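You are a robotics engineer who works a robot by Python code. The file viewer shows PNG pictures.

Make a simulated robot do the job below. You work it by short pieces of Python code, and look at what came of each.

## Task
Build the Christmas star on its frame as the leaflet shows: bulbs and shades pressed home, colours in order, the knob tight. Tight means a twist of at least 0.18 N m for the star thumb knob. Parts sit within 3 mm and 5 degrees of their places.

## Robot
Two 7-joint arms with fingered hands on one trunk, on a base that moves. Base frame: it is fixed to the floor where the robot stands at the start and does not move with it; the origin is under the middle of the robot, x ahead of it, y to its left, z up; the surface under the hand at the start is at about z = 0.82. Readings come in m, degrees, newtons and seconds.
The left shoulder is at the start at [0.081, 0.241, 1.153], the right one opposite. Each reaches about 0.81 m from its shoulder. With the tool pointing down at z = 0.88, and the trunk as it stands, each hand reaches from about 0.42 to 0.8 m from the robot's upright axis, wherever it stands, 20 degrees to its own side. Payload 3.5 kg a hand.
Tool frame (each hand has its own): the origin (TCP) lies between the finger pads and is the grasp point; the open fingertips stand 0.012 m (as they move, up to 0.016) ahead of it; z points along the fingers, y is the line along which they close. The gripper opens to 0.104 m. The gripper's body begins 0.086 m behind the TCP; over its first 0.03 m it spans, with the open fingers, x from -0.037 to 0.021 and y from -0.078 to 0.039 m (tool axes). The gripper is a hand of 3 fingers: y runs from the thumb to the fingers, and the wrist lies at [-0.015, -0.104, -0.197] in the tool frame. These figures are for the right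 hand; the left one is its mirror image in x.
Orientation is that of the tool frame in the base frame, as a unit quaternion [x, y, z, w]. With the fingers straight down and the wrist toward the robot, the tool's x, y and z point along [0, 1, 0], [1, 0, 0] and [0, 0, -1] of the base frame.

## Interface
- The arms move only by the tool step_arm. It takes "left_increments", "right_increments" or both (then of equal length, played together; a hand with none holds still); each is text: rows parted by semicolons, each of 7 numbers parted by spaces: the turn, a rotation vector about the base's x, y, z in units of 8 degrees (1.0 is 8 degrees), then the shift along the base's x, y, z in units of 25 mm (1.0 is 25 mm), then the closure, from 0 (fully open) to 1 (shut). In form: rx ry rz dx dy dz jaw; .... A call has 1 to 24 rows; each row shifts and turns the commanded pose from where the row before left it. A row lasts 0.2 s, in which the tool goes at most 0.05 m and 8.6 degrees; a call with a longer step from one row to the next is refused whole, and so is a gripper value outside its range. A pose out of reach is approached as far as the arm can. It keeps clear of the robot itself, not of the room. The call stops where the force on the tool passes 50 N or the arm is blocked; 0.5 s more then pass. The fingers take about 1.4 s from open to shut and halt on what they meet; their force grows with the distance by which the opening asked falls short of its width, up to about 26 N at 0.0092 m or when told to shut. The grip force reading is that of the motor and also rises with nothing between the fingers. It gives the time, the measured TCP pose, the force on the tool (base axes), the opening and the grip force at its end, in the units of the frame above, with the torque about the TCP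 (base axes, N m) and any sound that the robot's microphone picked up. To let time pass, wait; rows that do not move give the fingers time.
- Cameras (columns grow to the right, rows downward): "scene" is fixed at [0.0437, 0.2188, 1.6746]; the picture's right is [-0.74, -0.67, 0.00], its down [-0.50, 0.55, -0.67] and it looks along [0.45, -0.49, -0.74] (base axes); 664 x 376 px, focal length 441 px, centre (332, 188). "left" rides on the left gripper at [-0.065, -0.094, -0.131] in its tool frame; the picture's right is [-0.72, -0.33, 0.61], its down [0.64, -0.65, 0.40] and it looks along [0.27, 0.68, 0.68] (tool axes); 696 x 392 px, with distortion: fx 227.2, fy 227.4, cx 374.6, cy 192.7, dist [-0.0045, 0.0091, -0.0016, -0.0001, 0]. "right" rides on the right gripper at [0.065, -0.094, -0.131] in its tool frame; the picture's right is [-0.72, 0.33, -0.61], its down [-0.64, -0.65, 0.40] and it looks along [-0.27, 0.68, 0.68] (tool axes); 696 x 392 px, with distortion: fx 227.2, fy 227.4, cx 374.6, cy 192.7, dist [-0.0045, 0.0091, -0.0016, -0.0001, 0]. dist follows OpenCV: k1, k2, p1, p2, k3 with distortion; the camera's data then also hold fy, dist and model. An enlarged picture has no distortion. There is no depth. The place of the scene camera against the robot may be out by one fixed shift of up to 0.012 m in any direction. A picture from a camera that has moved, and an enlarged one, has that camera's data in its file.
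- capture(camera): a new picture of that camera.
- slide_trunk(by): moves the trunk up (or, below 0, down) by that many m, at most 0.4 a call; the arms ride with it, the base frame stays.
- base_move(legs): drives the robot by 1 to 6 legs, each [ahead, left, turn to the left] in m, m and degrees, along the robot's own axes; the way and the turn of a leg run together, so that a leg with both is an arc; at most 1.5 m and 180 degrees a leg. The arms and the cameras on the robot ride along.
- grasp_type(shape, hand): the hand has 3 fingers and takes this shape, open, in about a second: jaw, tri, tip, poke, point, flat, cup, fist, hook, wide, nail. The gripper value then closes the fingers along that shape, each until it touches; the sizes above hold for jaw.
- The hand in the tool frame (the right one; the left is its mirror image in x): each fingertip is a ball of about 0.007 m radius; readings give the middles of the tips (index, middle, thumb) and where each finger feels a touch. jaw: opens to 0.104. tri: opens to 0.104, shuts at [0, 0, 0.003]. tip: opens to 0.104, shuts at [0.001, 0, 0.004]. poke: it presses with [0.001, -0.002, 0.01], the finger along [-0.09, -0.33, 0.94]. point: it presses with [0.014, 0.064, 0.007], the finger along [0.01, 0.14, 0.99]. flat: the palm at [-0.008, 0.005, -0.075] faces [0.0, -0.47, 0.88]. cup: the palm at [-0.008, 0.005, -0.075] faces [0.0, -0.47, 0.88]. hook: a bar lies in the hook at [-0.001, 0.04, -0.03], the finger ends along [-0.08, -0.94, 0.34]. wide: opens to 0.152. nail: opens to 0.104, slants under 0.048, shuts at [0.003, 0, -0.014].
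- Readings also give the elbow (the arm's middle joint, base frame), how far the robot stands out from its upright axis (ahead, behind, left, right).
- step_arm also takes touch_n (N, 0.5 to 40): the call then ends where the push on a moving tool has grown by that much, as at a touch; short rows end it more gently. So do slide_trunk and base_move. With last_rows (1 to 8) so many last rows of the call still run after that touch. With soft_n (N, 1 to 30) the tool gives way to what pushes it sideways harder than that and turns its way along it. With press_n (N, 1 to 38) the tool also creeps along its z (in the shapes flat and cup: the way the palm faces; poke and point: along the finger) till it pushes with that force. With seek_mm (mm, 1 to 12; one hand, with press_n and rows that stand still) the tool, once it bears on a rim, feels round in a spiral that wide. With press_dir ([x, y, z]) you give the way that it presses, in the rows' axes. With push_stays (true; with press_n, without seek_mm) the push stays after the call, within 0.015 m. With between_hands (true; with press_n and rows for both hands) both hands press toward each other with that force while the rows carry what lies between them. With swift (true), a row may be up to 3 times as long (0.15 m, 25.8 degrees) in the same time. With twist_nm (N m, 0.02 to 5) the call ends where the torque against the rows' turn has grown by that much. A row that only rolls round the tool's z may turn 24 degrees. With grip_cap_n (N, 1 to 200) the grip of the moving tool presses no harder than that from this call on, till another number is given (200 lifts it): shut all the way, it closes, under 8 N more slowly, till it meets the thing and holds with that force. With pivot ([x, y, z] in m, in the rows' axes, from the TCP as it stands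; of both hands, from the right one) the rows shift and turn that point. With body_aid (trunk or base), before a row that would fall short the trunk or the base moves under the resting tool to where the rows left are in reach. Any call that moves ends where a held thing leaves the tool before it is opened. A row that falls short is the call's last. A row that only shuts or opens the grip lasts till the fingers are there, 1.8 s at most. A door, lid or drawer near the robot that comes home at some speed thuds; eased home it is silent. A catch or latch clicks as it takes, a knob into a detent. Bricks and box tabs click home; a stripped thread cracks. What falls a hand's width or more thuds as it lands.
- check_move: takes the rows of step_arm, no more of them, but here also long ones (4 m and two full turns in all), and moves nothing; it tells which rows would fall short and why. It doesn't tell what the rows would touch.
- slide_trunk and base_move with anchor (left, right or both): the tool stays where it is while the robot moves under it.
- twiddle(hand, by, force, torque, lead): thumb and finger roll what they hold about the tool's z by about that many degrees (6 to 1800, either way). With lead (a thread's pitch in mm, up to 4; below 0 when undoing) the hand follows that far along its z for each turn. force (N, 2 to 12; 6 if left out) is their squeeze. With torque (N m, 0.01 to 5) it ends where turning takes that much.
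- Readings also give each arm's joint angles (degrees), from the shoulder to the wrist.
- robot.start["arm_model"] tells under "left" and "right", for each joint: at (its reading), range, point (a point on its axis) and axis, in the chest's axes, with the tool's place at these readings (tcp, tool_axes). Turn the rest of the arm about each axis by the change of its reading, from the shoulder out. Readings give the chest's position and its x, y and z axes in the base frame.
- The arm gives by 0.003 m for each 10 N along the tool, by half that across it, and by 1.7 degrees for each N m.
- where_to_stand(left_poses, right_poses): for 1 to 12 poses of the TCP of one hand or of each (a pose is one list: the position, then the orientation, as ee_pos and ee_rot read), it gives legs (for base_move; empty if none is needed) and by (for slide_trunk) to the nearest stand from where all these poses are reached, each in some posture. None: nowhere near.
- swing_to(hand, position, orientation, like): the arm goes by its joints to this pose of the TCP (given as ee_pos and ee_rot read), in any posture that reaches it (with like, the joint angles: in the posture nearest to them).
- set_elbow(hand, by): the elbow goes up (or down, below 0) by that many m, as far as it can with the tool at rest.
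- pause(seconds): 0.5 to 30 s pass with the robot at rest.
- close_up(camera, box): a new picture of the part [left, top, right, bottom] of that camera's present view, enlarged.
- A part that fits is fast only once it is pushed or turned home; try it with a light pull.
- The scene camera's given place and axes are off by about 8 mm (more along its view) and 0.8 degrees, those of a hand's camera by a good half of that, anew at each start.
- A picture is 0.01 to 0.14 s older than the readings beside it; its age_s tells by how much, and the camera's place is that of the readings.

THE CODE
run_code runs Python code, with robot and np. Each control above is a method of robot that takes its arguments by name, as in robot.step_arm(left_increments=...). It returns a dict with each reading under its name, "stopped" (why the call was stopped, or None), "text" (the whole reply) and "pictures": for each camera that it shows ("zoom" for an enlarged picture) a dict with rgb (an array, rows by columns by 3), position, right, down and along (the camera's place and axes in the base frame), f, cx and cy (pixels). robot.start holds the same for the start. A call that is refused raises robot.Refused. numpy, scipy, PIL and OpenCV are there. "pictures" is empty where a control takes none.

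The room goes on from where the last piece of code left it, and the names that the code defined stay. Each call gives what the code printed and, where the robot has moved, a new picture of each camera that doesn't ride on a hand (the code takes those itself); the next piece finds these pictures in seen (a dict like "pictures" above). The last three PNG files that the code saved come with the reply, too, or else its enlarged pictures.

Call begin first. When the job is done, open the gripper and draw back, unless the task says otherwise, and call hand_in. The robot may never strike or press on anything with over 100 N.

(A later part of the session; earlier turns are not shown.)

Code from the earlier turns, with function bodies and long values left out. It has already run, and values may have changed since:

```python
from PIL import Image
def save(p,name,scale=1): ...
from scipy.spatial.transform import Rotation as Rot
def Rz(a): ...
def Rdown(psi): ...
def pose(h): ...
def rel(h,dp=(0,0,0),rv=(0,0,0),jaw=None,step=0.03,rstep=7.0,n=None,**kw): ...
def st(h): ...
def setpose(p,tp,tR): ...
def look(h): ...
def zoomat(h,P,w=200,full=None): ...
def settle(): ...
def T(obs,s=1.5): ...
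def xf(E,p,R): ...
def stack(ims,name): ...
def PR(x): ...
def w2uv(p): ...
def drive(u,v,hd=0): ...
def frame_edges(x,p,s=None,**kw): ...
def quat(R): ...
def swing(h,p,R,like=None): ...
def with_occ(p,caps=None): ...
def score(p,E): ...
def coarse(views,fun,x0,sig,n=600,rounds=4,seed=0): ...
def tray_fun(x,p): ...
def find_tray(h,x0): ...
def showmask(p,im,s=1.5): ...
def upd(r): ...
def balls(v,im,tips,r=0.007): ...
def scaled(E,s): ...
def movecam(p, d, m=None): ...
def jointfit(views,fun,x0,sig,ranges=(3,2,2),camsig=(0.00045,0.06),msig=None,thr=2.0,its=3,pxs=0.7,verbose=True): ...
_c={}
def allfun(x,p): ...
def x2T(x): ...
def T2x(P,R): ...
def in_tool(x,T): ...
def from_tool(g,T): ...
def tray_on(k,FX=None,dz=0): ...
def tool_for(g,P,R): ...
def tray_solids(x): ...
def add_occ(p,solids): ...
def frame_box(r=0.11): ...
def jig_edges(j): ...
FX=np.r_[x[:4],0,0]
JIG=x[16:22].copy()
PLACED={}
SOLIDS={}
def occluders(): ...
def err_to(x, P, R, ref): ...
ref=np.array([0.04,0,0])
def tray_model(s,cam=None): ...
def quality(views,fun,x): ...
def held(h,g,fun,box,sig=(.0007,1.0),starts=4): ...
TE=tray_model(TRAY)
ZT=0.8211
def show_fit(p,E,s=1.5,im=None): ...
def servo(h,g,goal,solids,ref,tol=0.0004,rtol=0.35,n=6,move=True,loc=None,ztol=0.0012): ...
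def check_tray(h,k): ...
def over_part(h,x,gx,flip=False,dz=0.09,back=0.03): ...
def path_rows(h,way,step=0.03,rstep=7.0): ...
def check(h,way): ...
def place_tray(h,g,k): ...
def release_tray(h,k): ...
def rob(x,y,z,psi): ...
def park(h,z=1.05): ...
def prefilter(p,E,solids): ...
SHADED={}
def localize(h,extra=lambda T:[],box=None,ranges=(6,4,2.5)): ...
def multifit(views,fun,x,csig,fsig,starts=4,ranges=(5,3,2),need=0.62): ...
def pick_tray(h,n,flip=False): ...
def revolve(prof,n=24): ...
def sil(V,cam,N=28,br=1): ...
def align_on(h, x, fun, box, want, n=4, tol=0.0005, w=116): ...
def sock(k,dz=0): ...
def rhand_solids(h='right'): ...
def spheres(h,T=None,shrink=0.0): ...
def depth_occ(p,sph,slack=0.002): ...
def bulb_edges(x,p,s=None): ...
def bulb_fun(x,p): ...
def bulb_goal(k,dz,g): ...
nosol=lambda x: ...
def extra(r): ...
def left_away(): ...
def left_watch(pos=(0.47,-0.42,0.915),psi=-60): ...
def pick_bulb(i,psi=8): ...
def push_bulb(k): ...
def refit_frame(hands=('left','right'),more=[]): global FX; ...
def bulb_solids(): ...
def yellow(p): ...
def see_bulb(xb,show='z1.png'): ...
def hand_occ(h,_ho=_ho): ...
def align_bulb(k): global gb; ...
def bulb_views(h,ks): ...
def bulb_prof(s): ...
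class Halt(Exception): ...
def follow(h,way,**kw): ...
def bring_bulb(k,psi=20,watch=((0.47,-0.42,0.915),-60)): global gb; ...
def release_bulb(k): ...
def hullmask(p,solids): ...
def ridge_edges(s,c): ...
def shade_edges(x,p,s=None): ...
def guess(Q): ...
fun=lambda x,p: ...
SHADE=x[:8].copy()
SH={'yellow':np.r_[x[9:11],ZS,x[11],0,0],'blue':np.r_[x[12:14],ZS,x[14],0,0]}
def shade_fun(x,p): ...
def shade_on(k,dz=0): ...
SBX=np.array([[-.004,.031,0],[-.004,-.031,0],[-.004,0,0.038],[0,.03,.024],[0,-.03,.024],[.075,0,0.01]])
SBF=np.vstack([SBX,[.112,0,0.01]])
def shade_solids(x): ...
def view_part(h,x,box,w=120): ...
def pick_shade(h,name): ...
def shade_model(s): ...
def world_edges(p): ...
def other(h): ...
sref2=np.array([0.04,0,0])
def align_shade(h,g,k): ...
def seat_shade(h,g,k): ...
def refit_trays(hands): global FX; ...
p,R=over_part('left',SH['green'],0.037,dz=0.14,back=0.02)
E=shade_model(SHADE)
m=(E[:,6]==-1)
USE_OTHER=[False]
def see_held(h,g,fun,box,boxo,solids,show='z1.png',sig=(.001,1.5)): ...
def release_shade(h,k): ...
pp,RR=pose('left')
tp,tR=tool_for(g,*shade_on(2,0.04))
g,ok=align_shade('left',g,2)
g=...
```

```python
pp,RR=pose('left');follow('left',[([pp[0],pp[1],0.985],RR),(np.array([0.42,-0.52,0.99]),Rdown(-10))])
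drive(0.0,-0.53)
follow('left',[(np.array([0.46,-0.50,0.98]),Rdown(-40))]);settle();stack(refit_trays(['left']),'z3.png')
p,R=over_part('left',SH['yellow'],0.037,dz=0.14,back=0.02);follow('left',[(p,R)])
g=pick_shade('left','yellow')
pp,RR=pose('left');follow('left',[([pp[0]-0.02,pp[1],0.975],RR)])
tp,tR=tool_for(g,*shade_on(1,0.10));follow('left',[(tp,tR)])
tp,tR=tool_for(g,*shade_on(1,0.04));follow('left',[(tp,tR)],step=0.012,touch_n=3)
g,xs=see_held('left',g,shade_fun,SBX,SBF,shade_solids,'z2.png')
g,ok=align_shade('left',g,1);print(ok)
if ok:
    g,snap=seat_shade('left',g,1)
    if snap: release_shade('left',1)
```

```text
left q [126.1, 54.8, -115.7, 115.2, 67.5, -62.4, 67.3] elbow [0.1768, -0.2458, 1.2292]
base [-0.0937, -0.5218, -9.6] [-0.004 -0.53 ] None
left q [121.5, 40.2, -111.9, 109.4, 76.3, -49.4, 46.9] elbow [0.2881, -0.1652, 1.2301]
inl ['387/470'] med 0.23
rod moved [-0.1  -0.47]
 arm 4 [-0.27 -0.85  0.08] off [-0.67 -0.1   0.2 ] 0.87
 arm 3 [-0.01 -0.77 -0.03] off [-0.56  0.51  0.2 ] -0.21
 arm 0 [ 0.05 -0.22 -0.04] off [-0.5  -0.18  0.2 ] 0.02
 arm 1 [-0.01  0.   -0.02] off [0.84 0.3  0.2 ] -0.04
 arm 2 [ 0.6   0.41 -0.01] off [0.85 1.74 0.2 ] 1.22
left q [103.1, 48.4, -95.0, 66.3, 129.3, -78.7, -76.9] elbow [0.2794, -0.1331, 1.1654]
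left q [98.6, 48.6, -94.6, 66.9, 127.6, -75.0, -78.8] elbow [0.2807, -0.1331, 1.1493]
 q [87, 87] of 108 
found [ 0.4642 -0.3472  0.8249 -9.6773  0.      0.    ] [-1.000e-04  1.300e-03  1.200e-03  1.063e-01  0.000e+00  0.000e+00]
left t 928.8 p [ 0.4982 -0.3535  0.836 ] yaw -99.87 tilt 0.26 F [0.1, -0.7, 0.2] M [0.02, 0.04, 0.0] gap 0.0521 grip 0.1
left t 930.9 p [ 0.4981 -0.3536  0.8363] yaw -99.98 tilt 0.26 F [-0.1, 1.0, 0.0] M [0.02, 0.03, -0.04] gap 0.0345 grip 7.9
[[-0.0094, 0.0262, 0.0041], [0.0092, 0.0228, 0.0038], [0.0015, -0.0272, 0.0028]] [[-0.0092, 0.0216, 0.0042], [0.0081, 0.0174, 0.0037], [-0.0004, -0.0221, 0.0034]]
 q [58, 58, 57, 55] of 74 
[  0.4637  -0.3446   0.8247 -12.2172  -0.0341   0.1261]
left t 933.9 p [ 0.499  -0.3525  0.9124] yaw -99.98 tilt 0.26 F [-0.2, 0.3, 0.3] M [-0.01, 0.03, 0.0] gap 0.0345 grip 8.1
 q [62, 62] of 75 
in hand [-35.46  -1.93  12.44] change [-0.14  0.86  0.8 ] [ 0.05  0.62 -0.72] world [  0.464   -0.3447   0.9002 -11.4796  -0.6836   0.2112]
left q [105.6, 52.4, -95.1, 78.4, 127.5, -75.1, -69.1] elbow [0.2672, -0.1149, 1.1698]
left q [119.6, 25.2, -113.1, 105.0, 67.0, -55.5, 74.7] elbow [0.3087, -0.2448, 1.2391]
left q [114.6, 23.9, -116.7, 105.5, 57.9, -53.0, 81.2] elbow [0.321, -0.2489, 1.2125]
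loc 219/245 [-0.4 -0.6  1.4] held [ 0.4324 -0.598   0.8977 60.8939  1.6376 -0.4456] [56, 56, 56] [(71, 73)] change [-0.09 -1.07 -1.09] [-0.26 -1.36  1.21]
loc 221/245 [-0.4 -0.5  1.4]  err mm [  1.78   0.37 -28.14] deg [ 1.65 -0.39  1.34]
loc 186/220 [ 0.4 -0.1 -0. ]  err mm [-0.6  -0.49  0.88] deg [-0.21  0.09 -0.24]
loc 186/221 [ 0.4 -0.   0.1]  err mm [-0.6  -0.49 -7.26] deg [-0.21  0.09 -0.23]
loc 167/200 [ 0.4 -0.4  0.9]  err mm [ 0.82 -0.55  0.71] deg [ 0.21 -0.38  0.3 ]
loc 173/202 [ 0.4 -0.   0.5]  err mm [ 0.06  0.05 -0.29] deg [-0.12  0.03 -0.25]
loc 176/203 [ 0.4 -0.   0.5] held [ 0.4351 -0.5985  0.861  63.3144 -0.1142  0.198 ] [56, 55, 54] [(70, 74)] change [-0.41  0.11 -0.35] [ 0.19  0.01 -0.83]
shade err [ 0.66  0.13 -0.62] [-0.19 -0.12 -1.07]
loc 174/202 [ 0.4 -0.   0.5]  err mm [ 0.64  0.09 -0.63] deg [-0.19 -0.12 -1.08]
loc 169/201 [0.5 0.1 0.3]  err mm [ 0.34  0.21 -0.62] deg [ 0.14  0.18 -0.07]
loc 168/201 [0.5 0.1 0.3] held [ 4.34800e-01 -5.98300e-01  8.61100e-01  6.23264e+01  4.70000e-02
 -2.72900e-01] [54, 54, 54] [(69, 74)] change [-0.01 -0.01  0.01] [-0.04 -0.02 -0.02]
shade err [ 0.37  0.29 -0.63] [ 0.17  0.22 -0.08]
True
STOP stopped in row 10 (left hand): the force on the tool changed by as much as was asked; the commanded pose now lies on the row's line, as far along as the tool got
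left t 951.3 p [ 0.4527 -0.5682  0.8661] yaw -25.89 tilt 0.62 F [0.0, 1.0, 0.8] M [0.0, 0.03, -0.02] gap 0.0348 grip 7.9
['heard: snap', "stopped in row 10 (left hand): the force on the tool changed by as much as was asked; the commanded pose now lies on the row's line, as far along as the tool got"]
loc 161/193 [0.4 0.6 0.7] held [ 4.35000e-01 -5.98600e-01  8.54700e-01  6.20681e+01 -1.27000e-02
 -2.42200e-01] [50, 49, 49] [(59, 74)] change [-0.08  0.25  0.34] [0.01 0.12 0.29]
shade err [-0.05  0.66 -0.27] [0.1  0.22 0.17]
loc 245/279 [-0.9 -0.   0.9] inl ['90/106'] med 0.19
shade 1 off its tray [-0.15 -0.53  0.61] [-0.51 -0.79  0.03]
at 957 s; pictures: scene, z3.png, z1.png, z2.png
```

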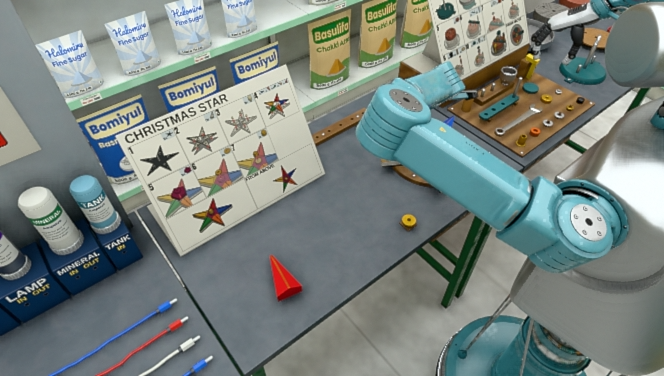

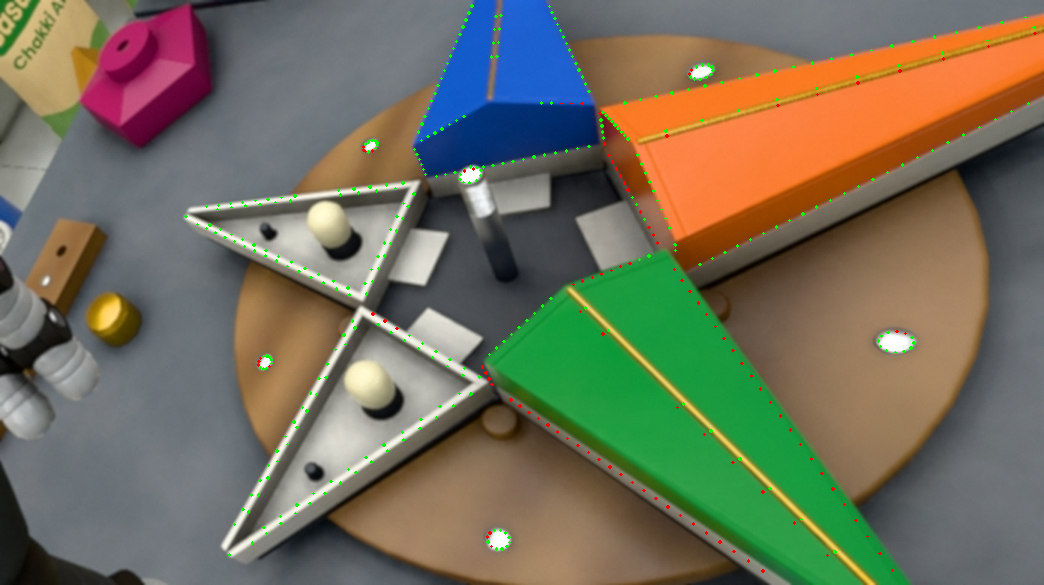

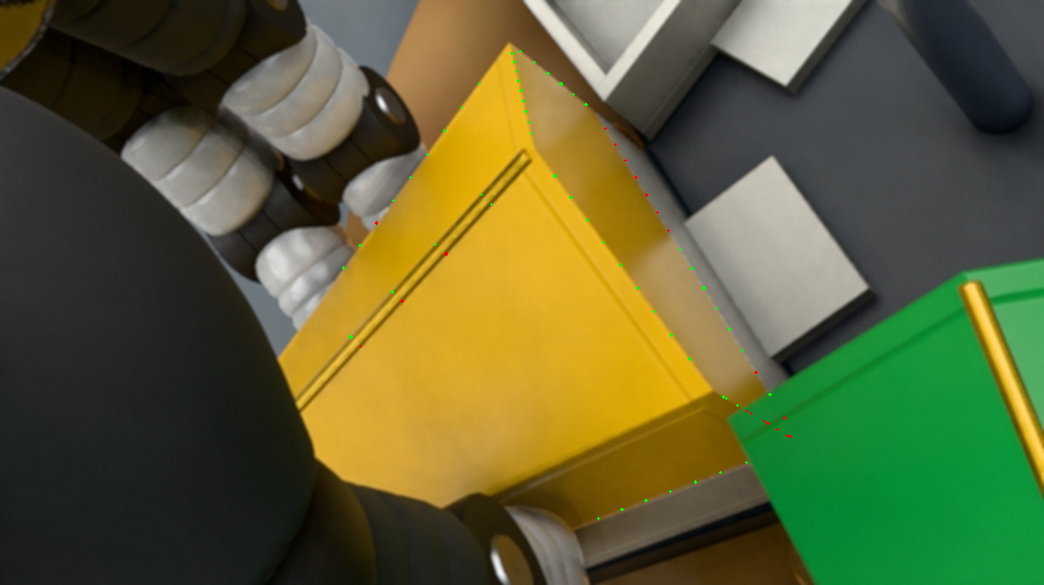

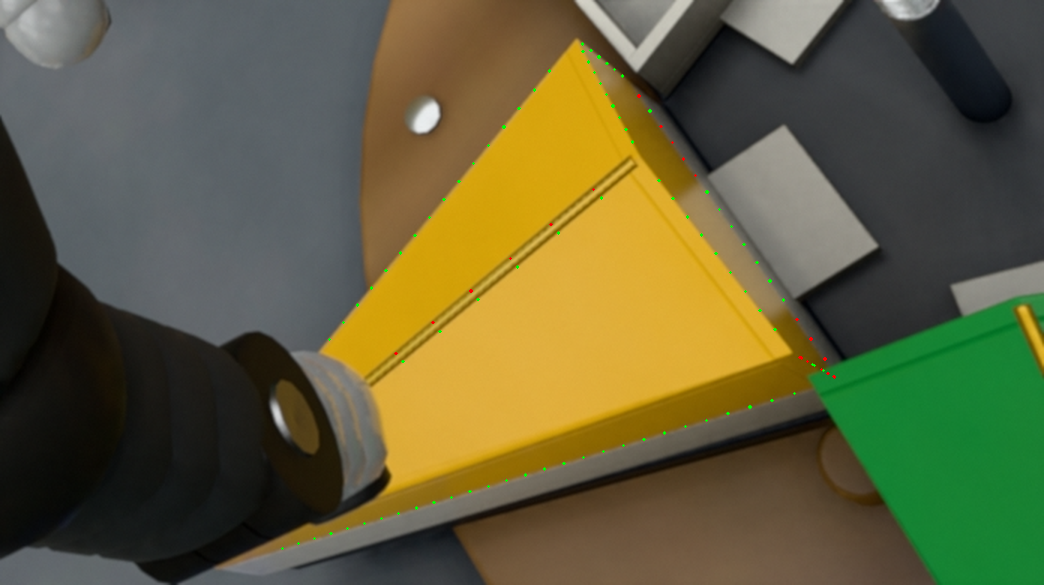

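```python
pp,RR=pose('left');follow('left',[([pp[0],pp[1],0.99],RR),(np.array([0.42,-0.45,1.0]),Rdown(-45))])
drive(0.0,-0.32)
follow('left',[(np.array([0.47,-0.44,0.99]),Rdown(-50))]);follow('right',[(np.array([0.40,-0.72,1.0]),Rdown(20)),(np.array([0.45,-0.73,0.98]),Rdown(35))]);settle()
for k in SHADED:
    P,R=tray_on(k);PLACED[k][:2]=0.5*PLACED[k][:2]+0.5*P[:2];SHADED[k][:2]=PLACED[k][:2]
refit_trays(['left','right']);stack(refit_trays(['left','right']),'z2.png')
pp,RR=pose('left');follow('left',[([pp[0],pp[1]+0.03,1.02],RR),rob(0.40,0.28,1.08,-25)])
follow('right',[(np.array([0.42,-0.56,1.0]),Rdown(50))])
drive(-0.04,0.03)
p,R=over_part('right',SH['red'],0.037,dz=0.14,back=0.02);follow('right',[(p,R)])
g=pick_shade('right','red')
```

```text
left q [126.7, 53.2, -113.5, 120.5, 81.4, -48.8, 37.2] elbow [0.2458, -0.1075, 1.2342]
base [-0.0536, -0.3153, -9.8] [ 0.   -0.32] None
left q [118.3, 16.2, -107.3, 94.6, 81.2, -48.3, 45.9] elbow [0.3575, -0.0819, 1.2406]
right q [107.8, 64.1, -96.5, 88.8, 108.1, -56.5, -24.5] elbow [0.0991, -0.8478, 1.171]
inl ['438/479', '455/491'] med 0.26
rod moved [0.11 0.12]
 arm 4 [-0.47  0.34 -0.07] off [-0.66  0.21  0.2 ] 0.8
 arm 3 [-0.22  0.57 -0.01] off [-0.64  0.78  0.2 ] -0.23
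 arm 0 [ 0.06 -0.12 -0.06] off [-0.56 -0.46  0.2 ] -0.04
 arm 1 [ 0.62 -0.08 -0.16] off [ 0.96 -0.37  0.2 ] -0.17
 arm 2 [-0.06  0.3  -0.27] off [0.09 0.89 0.2 ] 0.94
inl ['429/475', '452/490'] med 0.27
rod moved [-0.03  0.01]
 arm 4 [0.01 0.02 0.  ] off [-0.62  0.21  0.2 ] 0.8
 arm 3 [ 0.02  0.03 -0.01] off [-0.6  0.8  0.2] -0.23
 arm 0 [0.02 0.02 0.  ] off [-0.51 -0.45  0.2 ] -0.04
 arm 1 [-0.    0.01 -0.02] off [ 1.   -0.38  0.2 ] -0.19
 arm 2 [0.02 0.03 0.01] off [0.14 0.9  0.2 ] 0.95
left q [139.8, 82.2, -103.5, 133.6, 94.8, -72.5, 29.5] elbow [0.1723, 0.1885, 1.194]
right q [111.1, 53.6, -96.1, 107.8, 101.3, -54.3, -6.8] elbow [0.1459, -0.8232, 1.1927]
base [-0.0375, 0.0419, -9.1] [-0.044  0.035] None
right q [105.6, 39.5, -95.8, 105.9, 101.6, -50.6, -12.8] elbow [0.2246, -0.4177, 1.1762]
right q [100.7, 39.6, -97.5, 105.5, 97.4, -47.0, -13.8] elbow [0.2248, -0.4201, 1.1539]
 q [93, 14] of 116 
found [  0.3981  -0.071    0.8232 -21.4261   0.       0.    ] [-5.000e-04 -3.900e-03 -6.000e-04  1.788e+00  0.000e+00  0.000e+00]
right t 983.0 p [ 0.4319 -0.0864  0.838 ] yaw 68.68 tilt 0.32 F [-0.2, -0.1, 0.1] M [-0.02, -0.01, 0.02] gap 0.0538 grip 0.0
right t 985.3 p [ 0.4319 -0.0863  0.8382] yaw 68.68 tilt 0.32 F [-0.2, 0.1, 1.5] M [-0.04, -0.02, 0.01] gap 0.0333 grip 7.8
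[[0.009, 0.0238, 0.0044], [-0.009, 0.0209, 0.0043], [-0.0005, -0.0277, 0.0022]] [[0.0099, 0.0192, 0.004], [-0.0075, 0.016, 0.0036], [0.002, -0.0228, 0.0033]]
 q [64, 64, 64, 15] of 76 
[  0.3958  -0.0777   0.8245 -18.3936   0.0351  -0.5405]
right t 988.2 p [ 0.4316 -0.0866  0.9151] yaw 68.68 tilt 0.32 F [-0.2, 0.3, 0.3] M [0.01, -0.02, -0.01] gap 0.0333 grip 7.9
 q [62, 62] of 77 
in hand [36.91 -3.97 14.12] change [-0.09  0.39  0.45] [-0.12 -0.06 -0.04] world [ 3.95400e-01 -7.68000e-02  9.01200e-01 -1.83822e+01 -3.50000e-03
 -3.89900e-01]
at 988 s; pictures: scene, z2.png, z1.png
```

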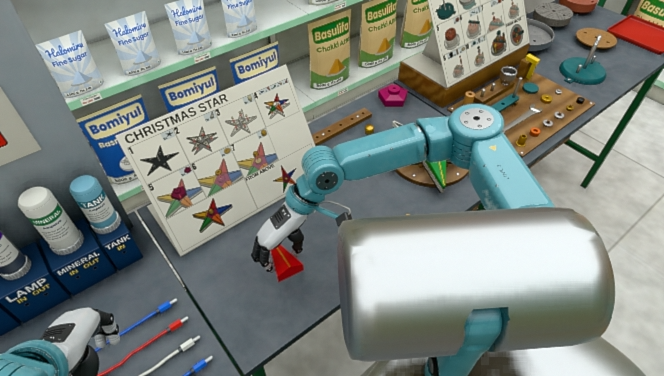

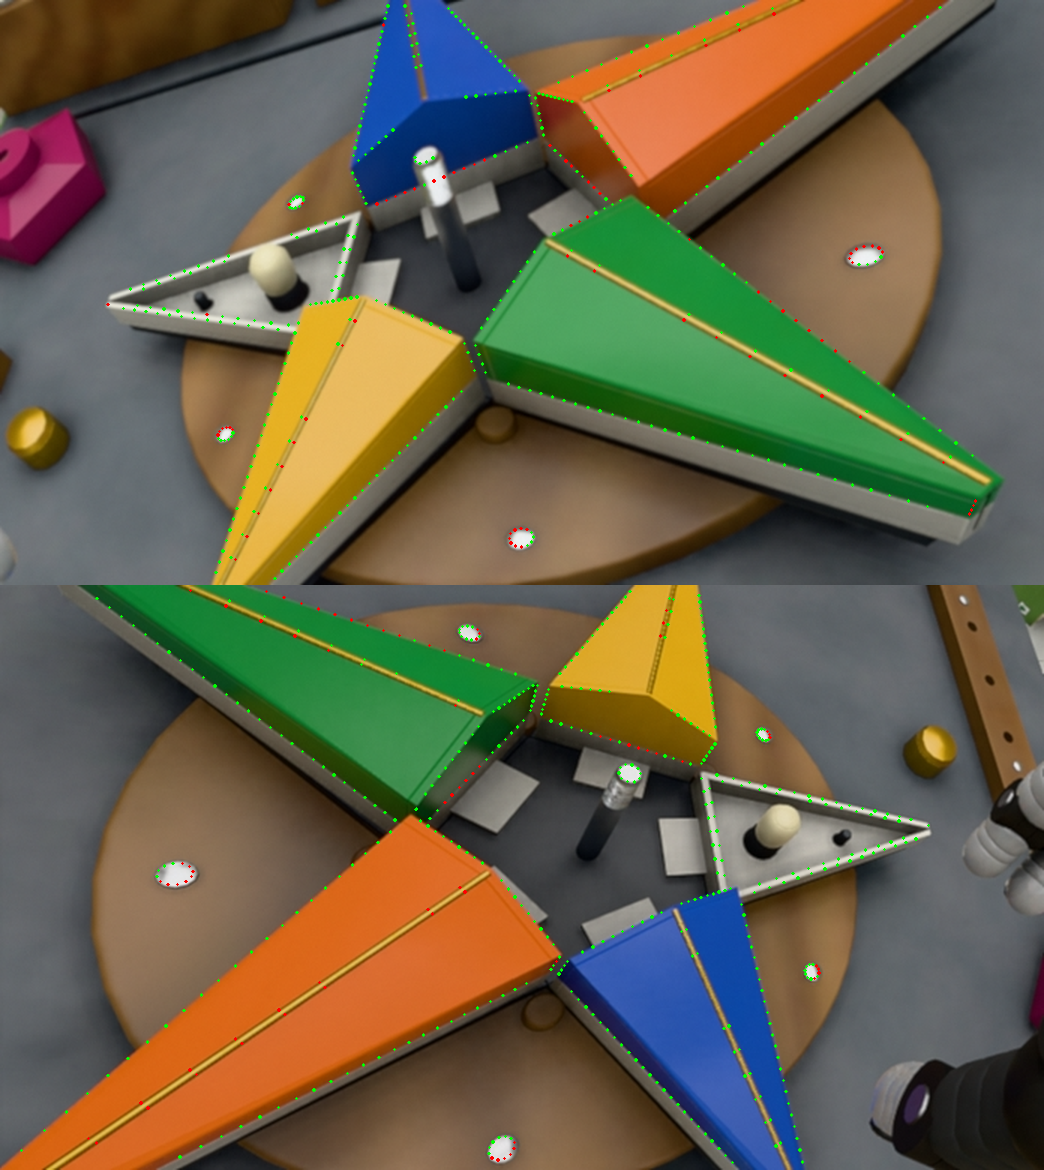

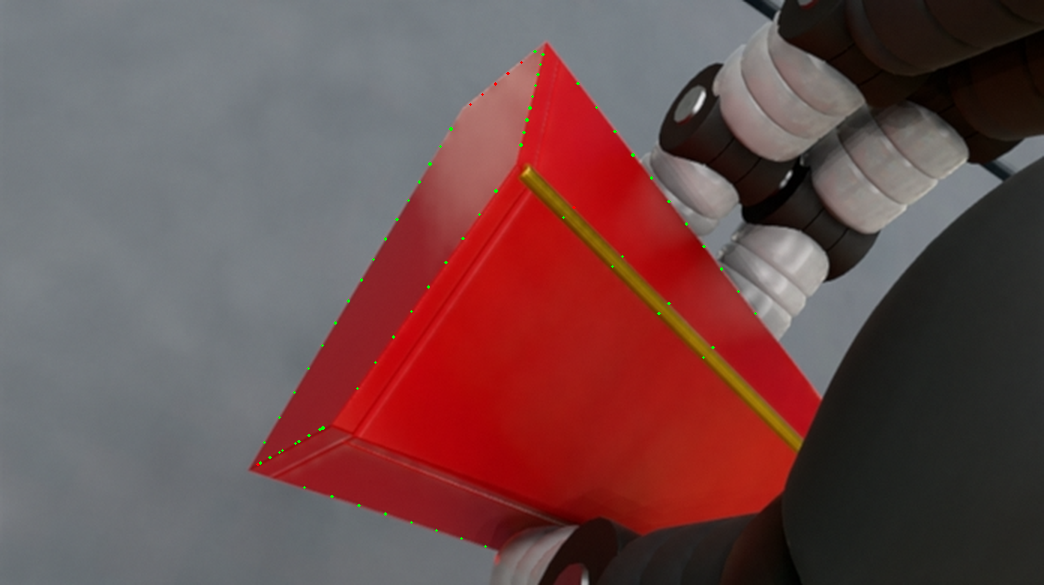

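```python
pp,RR=pose('right');follow('right',[([pp[0],pp[1],0.985],RR),(rob(0.50,-0.25,0.99,85))])
drive(-0.01,-0.28);drive(0.03,-0.28)
tp,tR=tool_for(g,*shade_on(0,0.10));check('right',[(tp,tR),(tp-[0,0,0.1],tR)]);follow('right',[(tp,tR)])
tp,tR=tool_for(g,*shade_on(0,0.045));follow('right',[(tp,tR)],step=0.012,touch_n=3)
follow('left',[(np.array([0.42,-0.25,1.0]),Rdown(-55))]);left_watch((0.42,-0.42,0.95),-55);USE_OTHER[0]=True
g,xs=see_held('right',g,shade_fun,SBX,SBF,shade_solids,'z2.png')
servo('right',g,shade_on(0,0.030),shade_solids,sref2,tol=0.0005,rtol=0.3,n=6)
g,xs=see_held('right',g,shade_fun,SBX,SBF,shade_solids,'z2.png');print(err_to(xs,*shade_on(0,0.03),np.zeros(3)))
r=rel('right',(0,0,-0.016),step=0.002,touch_n=2)
g,ok=align_shade('right',g,0);print(ok)
if ok:
    g,snap=seat_shade('right',g,0)
    if snap: release_shade('right',0)
```

```text
right q [101.4, 59.2, -86.7, 93.3, 120.6, -71.2, -54.2] elbow [0.1426, -0.4835, 1.1632]
base [-0.0634, -0.2823, -9.0] [-0.015 -0.289] None
base [-0.0136, -0.2803, -8.9] [ 0.034 -0.279] None
check: every row is in reach
right fingertips at the last pose, as now bent (base frame): [[0.489, -0.622, 0.865], [0.506, -0.628, 0.865], [0.487, -0.674, 0.866]]
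right q [98.0, 49.6, -85.0, 69.4, 122.2, -79.1, -69.2] elbow [0.2118, -0.7746, 1.1517]
right q [93.0, 50.3, -86.9, 69.8, 122.3, -73.5, -73.4] elbow [0.2056, -0.7743, 1.1293]
left q [123.5, 49.2, -107.1, 131.8, 77.5, -51.5, 43.8] elbow [0.3378, 0.1213, 1.236]
left q [121.3, 21.7, -102.6, 118.8, 73.3, -54.6, 61.0] elbow [0.3843, -0.0121, 1.2592]
left q [113.1, 13.4, -106.6, 109.2, 64.6, -51.2, 63.0] elbow [0.3933, -0.0584, 1.2239]
loc 219/239 [ 0.6 -0.8  0.7] loc 237/268 [0.5 0.7 0.3] held [ 0.4543 -0.6441  0.9009 -9.6673  0.0205  0.614 ] [108, 106, 105] [(69, 76), (65, 88)] change [ 0.   -0.28 -0.45] [-0.42  0.2  -0.08]
loc 218/239 [ 0.6 -0.8  0.7]  err mm [  0.97   1.91 -16.32] deg [-0.61  0.08 -0.09]
loc 220/241 [-0.1  0.7 -0.3]  err mm [ 0.41 -0.16 -0.55] deg [ 0.09  0.02 -0.1 ]
loc 221/240 [-0.1  0.8 -0.3] loc 220/256 [0.5 0.7 0.3] held [ 0.455  -0.6419  0.8849 -9.6376 -0.204  -0.0492] [101, 101, 101] [(66, 76), (67, 88)] change [-0.07  0.15  0.18] [-0.05 -0.17 -0.02]
(array([ 0.00030332, -0.00018975, -0.00039456]), array([ 0.08290412,  0.19279226, -0.11713768]))
loc 186/213 [ 0.3  0.2 -0.4]  err mm [-0.22 -0.39 -0.51] deg [ 0.09  0.21 -0.12]
loc 189/214 [ 0.3  0.2 -0.5]  err mm [-0.2  -0.34 -0.57] deg [ 0.09  0.22 -0.12]
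loc 190/214 [ 0.3  0.2 -0.4]  err mm [-0.2  -0.32 -8.58] deg [ 0.09  0.22 -0.11]
loc 176/194 [-0.1 -0.5 -0. ]  err mm [ 0.27 -0.28  0.34] deg [ 0.11  0.18 -0.1 ]
loc 175/194 [-0.1 -0.4 -0. ] loc 170/206 [0.4 0.8 0.4] held [ 0.4549 -0.6421  0.8602 -9.7231 -0.1483 -0.1613] [106, 105, 105] [(66, 76), (68, 86)] change [ 0.06 -0.15 -0.07] [0.08 0.05 0.07]
shade err [ 0.35 -0.03  0.22] [ 0.18  0.12 -0.03]
True
STOP stopped in row 11 (right hand): the force on the tool changed by as much as was asked; the commanded pose now lies on the row's line, as far along as the tool got
right t 1017.5 p [ 0.4919 -0.6458  0.8679] yaw 77.26 tilt 0.34 F [0.7, -0.5, 1.2] M [0.05, 0.03, -0.02] gap 0.0334 grip 7.9
['heard: snap', "stopped in row 11 (right hand): the force on the tool changed by as much as was asked; the commanded pose now lies on the row's line, as far along as the tool got"]
loc 173/194 [ 0.5 -0.   0.4] loc 167/200 [0.4 0.8 0.4] held [ 0.4555 -0.6431  0.8543 -8.2746 -0.2484 -0.1357] [100, 100, 100] [(60, 76), (69, 86)] change [-0.45 -0.58 -0.18] [ 0.01 -0.11 -1.45]
shade err [-0.37  0.01  0.03] [ 0.17  0.22 -1.48]
loc 245/282 [-0.5  0.8  0.5] loc 202/260 [0.5 1.2 0.1] inl ['94/101', '117/134'] med 0.23
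shade 0 off its tray [ 0.4  -0.13 -0.43] [-0.18 -0.13  1.37]
at 1023 s; pictures: scene, z1.png, z2.png
```

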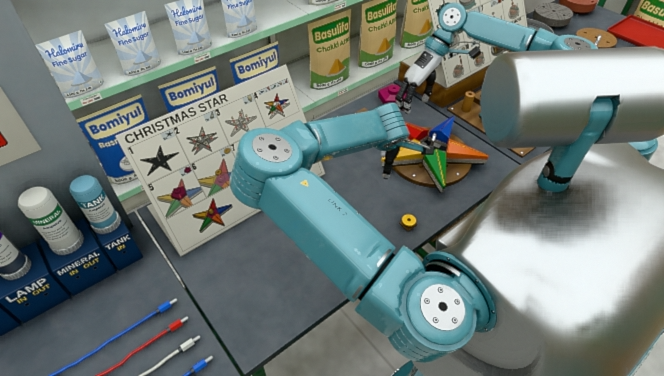

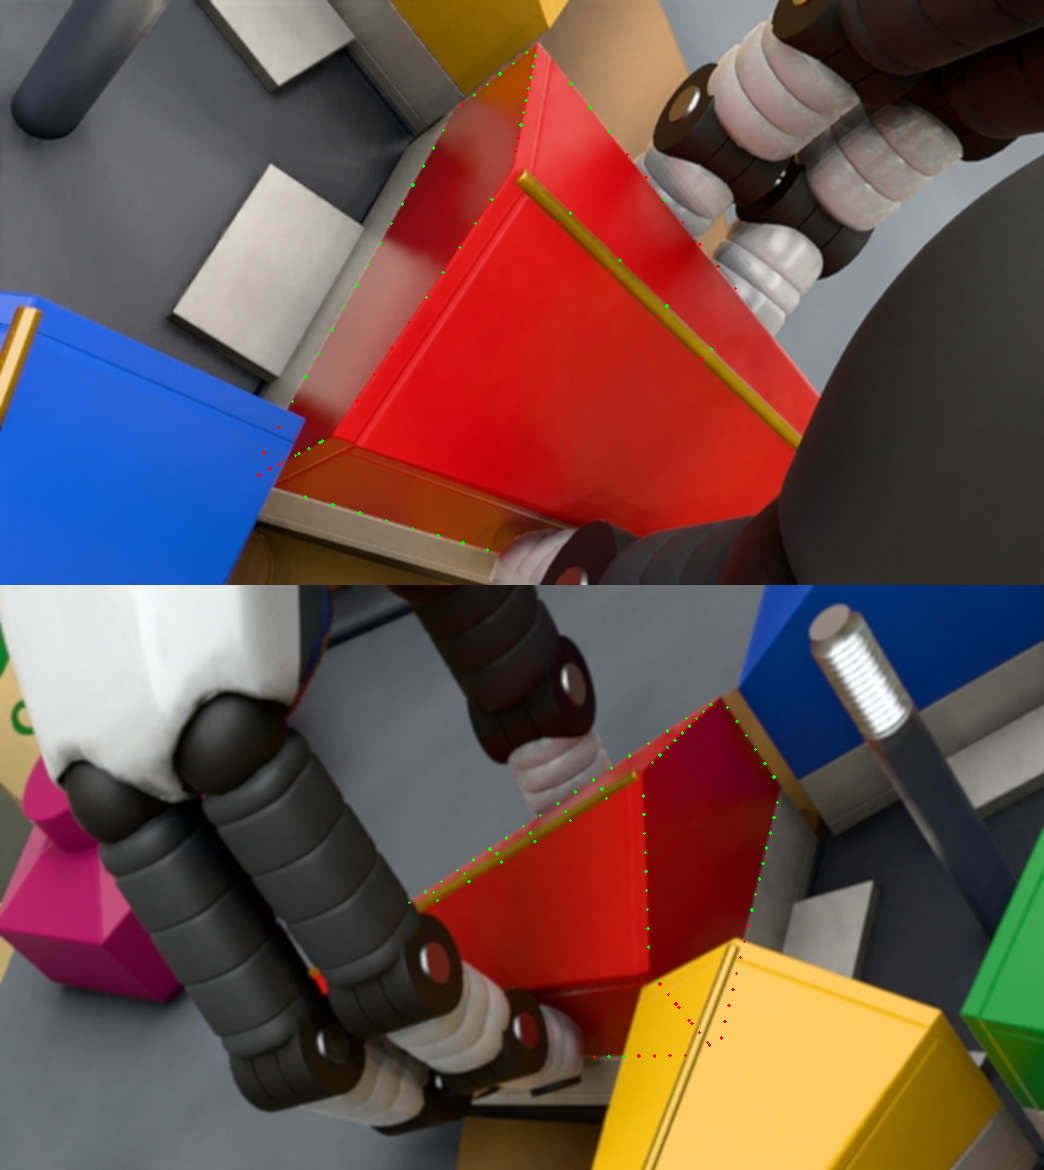

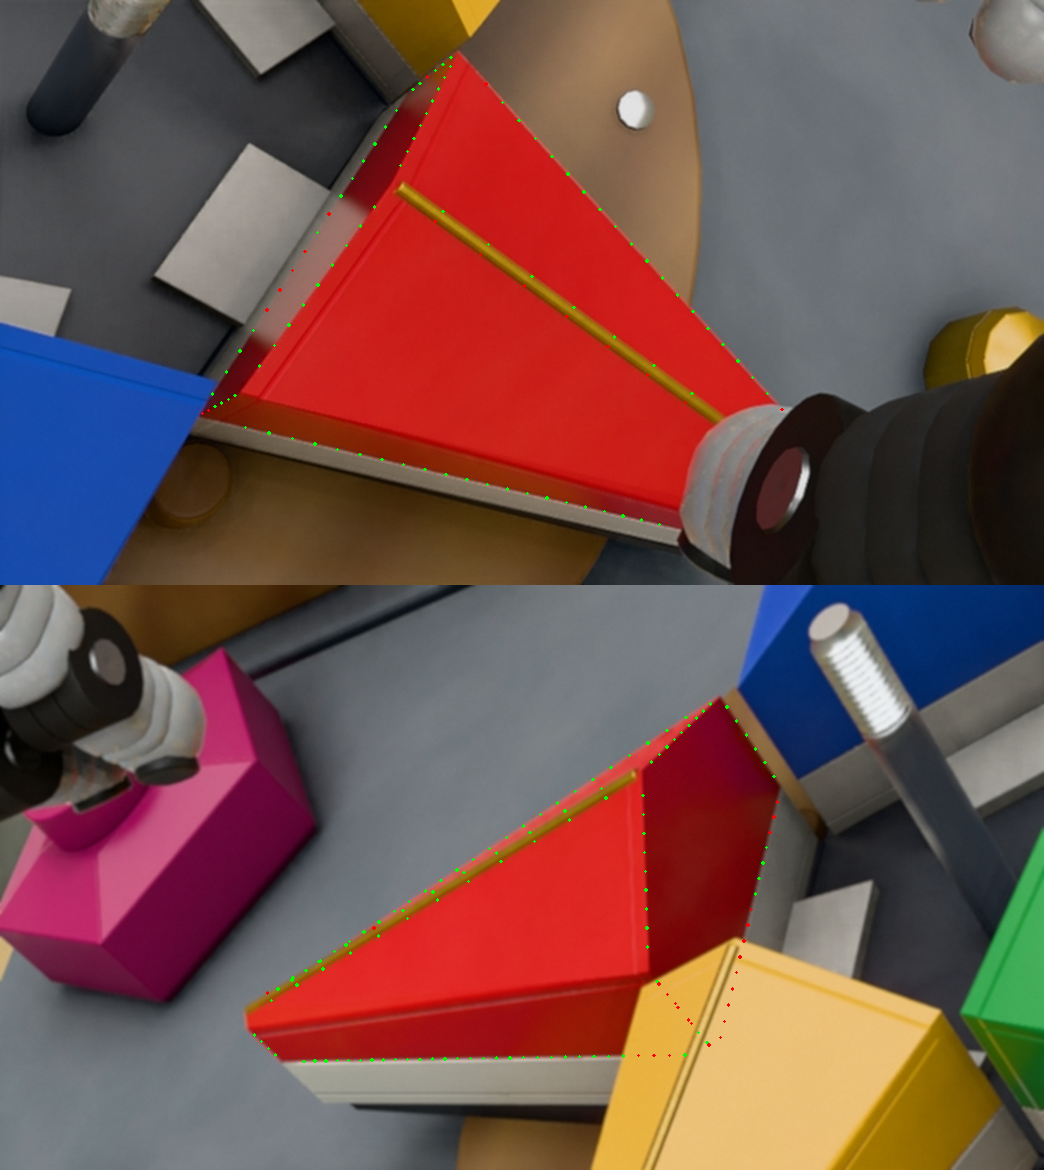

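```python
HC=np.array([0.645,-0.745,0.845]);hb=HC+np.array([[.055,0,-.02],[-.055,0,-.02],[0,.055,-.02],[0,-.055,-.02],[0,0,.035]])
pp,RR=pose('right');follow('right',[([pp[0],pp[1],0.98],RR),(np.array([0.54,-0.78,1.0]),Rdown(20)),(np.array([0.58,-0.80,0.99]),Rdown(0))]);settle()
HV=[zoomat('right',hb,w=116)];save(look('right'),'z2.png',1.5)
follow('left',[(np.array([0.52,-0.50,0.97]),Rdown(-45))]);settle();HV.append(zoomat('left',hb,w=116))
stack([Image.fromarray(p['rgb']).resize((1044,585),Image.LANCZOS) for p in HV],'z1.png')
```

```text
right q [105.6, 52.5, -93.1, 60.9, 92.7, -55.9, -0.4] elbow [0.1959, -0.7821, 1.1716]
left q [108.7, -3.1, -100.3, 71.1, 75.8, -54.9, 46.6] elbow [0.3902, -0.1479, 1.194]
at 1031 s; pictures: scene, z2.png, z1.png
```

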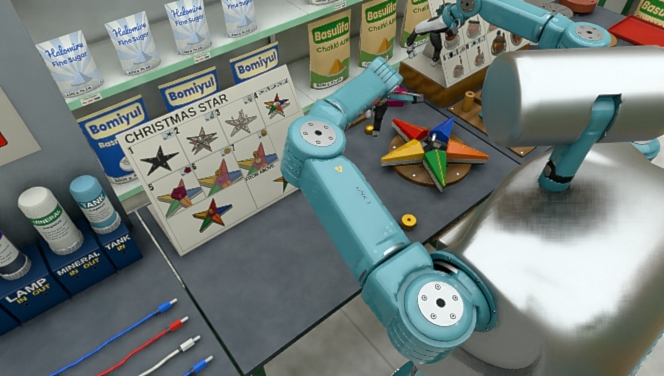

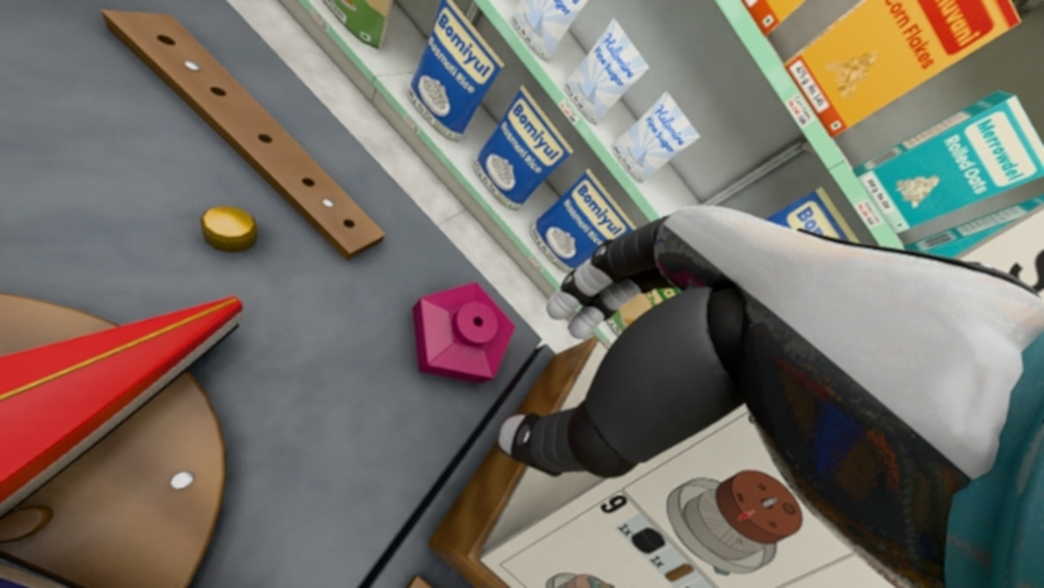

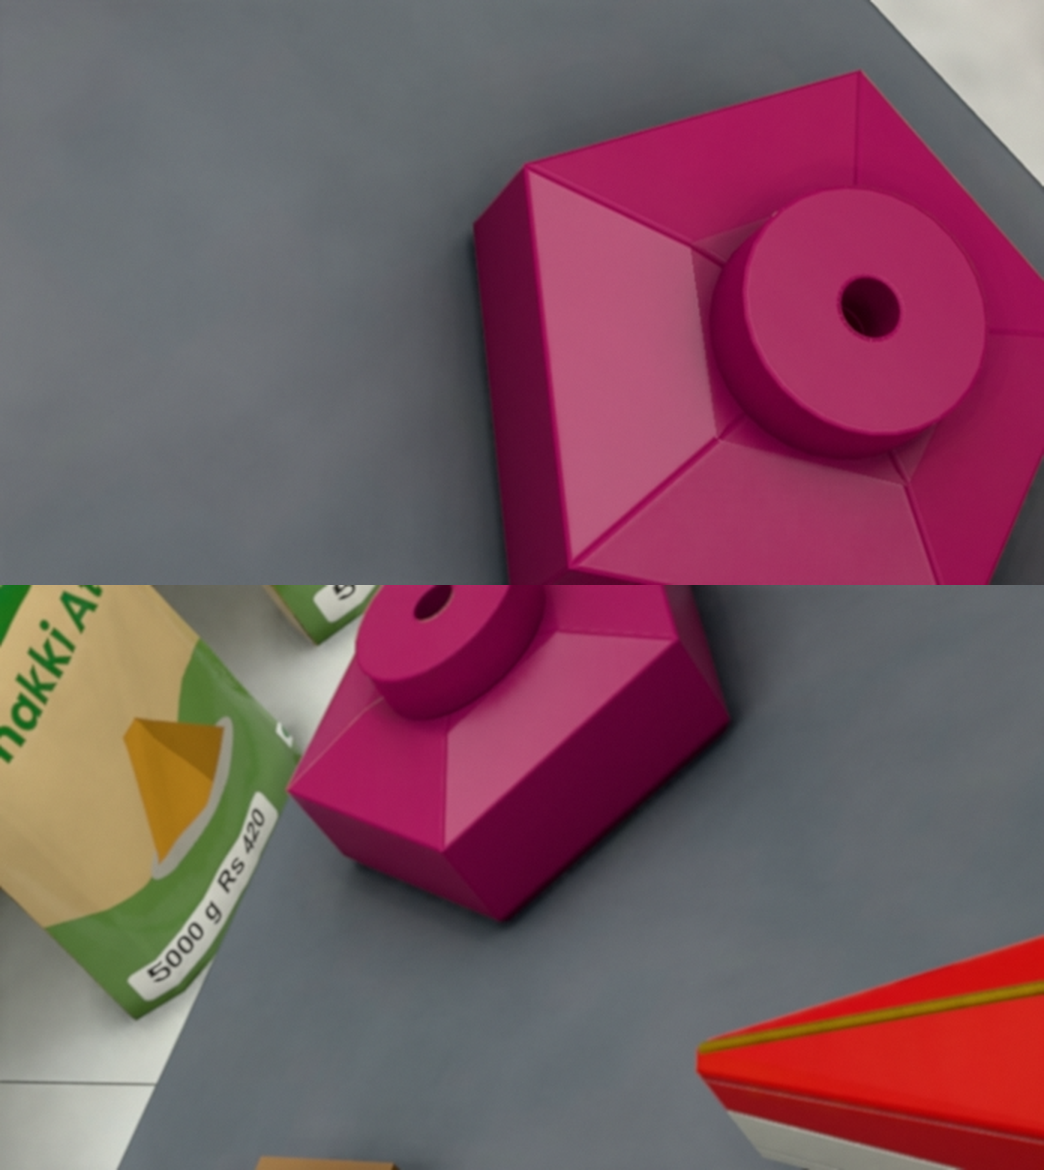

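```python
st('right')
a,b=HV;d=585
pts={'c1top':[(a,527,164),(b,443,850-d)],'c1bot':[(a,474,224),(b,502,922-d)],'c2top':[(a,572,566),(b,675,638-d)],'c0top':[(a,860,70),(b,289,791-d)],'hole':[(a,870,307),(b,433,603-d)],'in1':[(a,692,247),(b,446,731-d)],'in2':[(a,718,437),(b,553,631-d)]}
H={}
for k,ob in pts.items():
    X,e=T(ob);H[k]=X;print(k,(X*1000).round(1),round(e*1000,2))
for k,X in H.items():
    v=X-H['hole'];print(k,round(np.hypot(*v[:2])*1000,1),round(np.degrees(np.arctan2(v[1],v[0])),1),round((X[2]-ZT)*1000,1))
HC=np.r_[H['hole'][:2],0.845];hb=HC+np.array([[.055,0,-.02],[-.055,0,-.02],[0,.055,-.02],[0,-.055,-.02],[0,0,.035]])
HV=[zoomat('right',hb,w=116),zoomat('left',hb,w=116)]
fr=look('right');fl=look('left');save(fl,'z2.png',1.5)
stack([Image.fromarray(p['rgb']).resize((1044,585),Image.LANCZOS) for p in HV],'z1.png')
```

```text
right t 1031.1 p [ 0.5787 -0.8012  0.99  ] yaw -0.32 tilt 0.16 F [-0.2, 0.5, -0.5] M [-0.03, -0.01, -0.02] gap 0.0518 grip 0.0
c1top [ 644.7 -733.7  846.6] 0.36
c1bot [ 644.8 -733.6  823. ] 0.38
c2top [ 601.9 -771.8  846.9] 0.17
c0top [ 694.  -762.4  846.5] 0.43
hole [ 649.4 -782.   864.7] 0.15
in1 [ 646.3 -758.1  853.5] 0.1
in2 [ 626.  -776.6  853.3] 0.29
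c1top 48.5 95.6 25.5
c1bot 48.6 95.5 1.9
c2top 48.6 168.0 25.8
c0top 48.7 23.7 25.4
hole 0.0 0.0 43.6
in1 24.1 97.4 32.4
in2 24.1 167.2 32.2
at 1031 s; pictures: z2.png, z1.png
```

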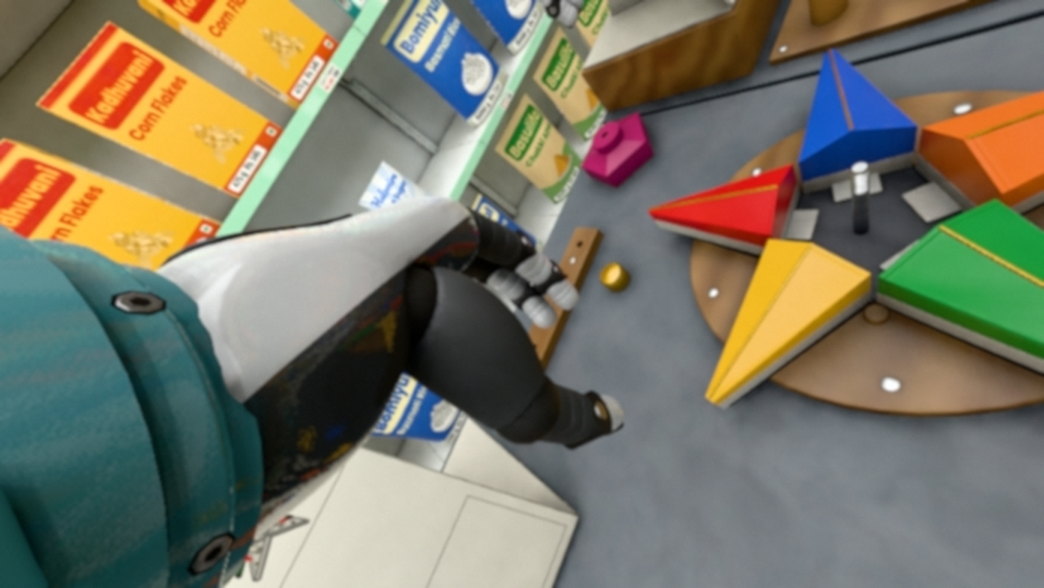

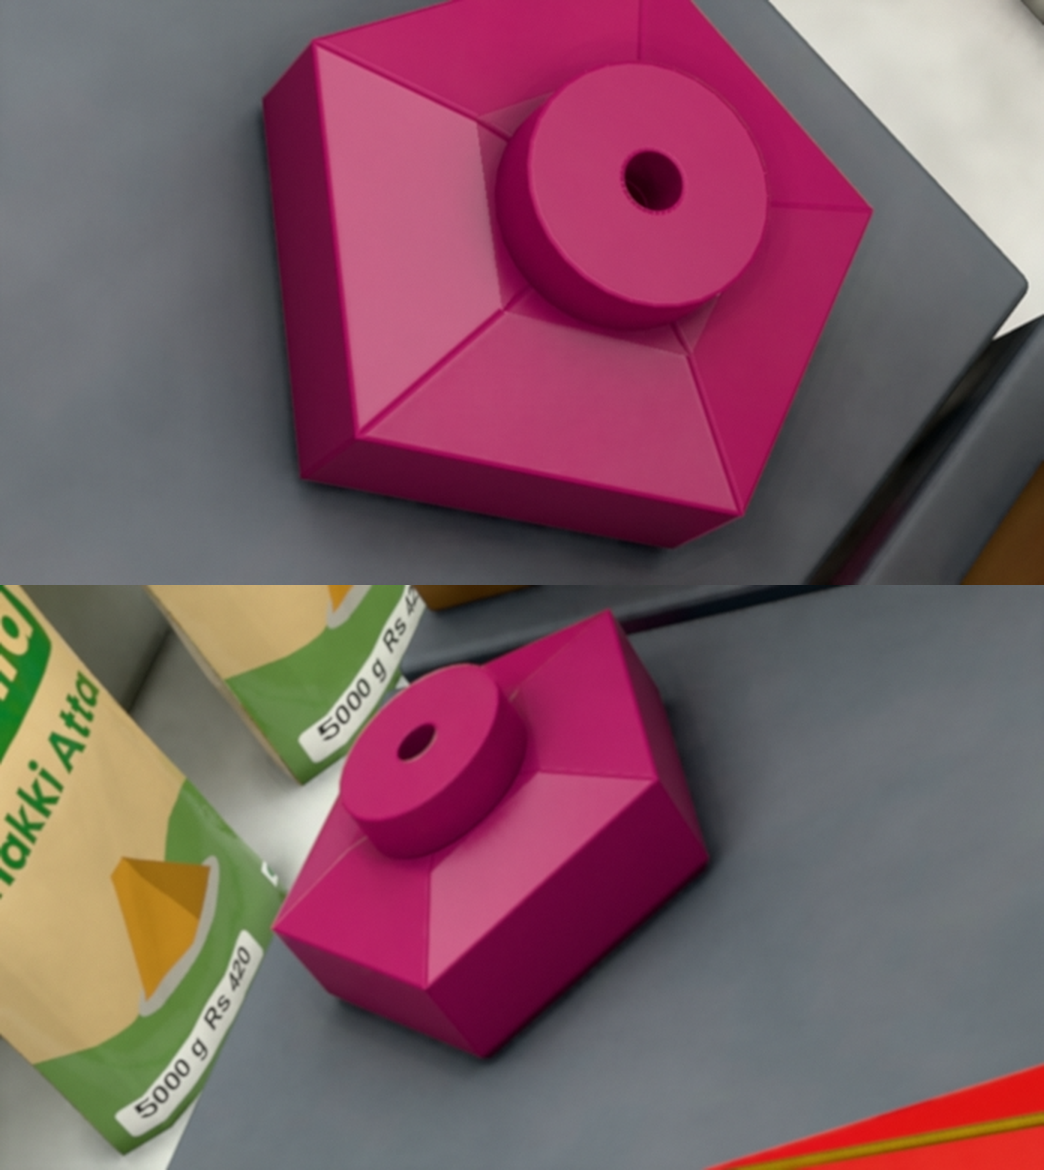

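```python
print(H); print(FX); print(SHADED)
save(HV[0]['rgb'],'a.png') if False else None
```

```text
{'c1top': array([ 0.64468974, -0.73374096,  0.84660522]), 'c1bot': array([ 0.64482204, -0.73361012,  0.82302484]), 'c2top': array([ 0.60193543, -0.77183733,  0.84687356]), 'c0top': array([ 0.69403092, -0.76240266,  0.84646608]), 'hole': array([ 0.64943832, -0.7819767 ,  0.86467136]), 'in1': array([ 0.64632701, -0.75808988,  0.85353476]), 'in2': array([ 0.62595291, -0.77662166,  0.85325612])}
[ 0.41517987 -0.6346916   0.84078361 -9.71819769  0.          0.        ]
{4: array([  0.4199391 ,  -0.67534519,   0.85448361, -80.91735118,
         0.        ,   0.        ]), 3: array([   0.37769664,   -0.6522882 ,    0.85448361, -153.95309603,
          0.        ,    0.        ]), 2: array([  0.38701534,  -0.60381648,   0.85448361, 135.23222343,
         0.        ,   0.        ]), 1: array([ 0.43522778, -0.59852405,  0.85448361, 62.09127537,  0.        ,
        0.        ]), 0: array([ 0.45553918, -0.64314891,  0.85448361, -8.38686417,  0.        ,
        0.        ])}
at 1031 s; pictures: none, as the robot has not moved
```

```python
stack([Image.fromarray(v['rgb']).resize((1044,588),Image.LANCZOS) for v in HV],'a.png')
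stack([Image.fromarray(look(h)['rgb']).resize((1044,588),Image.LANCZOS) for h in ['right','left']],'b.png')
save(robot.capture(camera='scene')['pictures']['scene'],'c.png',2)
import os;print([f for f in os.listdir('.')])
```

```text
['now.json', '.link', '.new', 'a.png', '.mark', 'c.png', 'scene.png', '.shown', 'z3.png', 'z1.png', 'printed.txt', 'left.png', 'pics', 'z2.png', 'b.png', 'right.png']
at 1031 s; pictures: a.png, b.png, c.png
```

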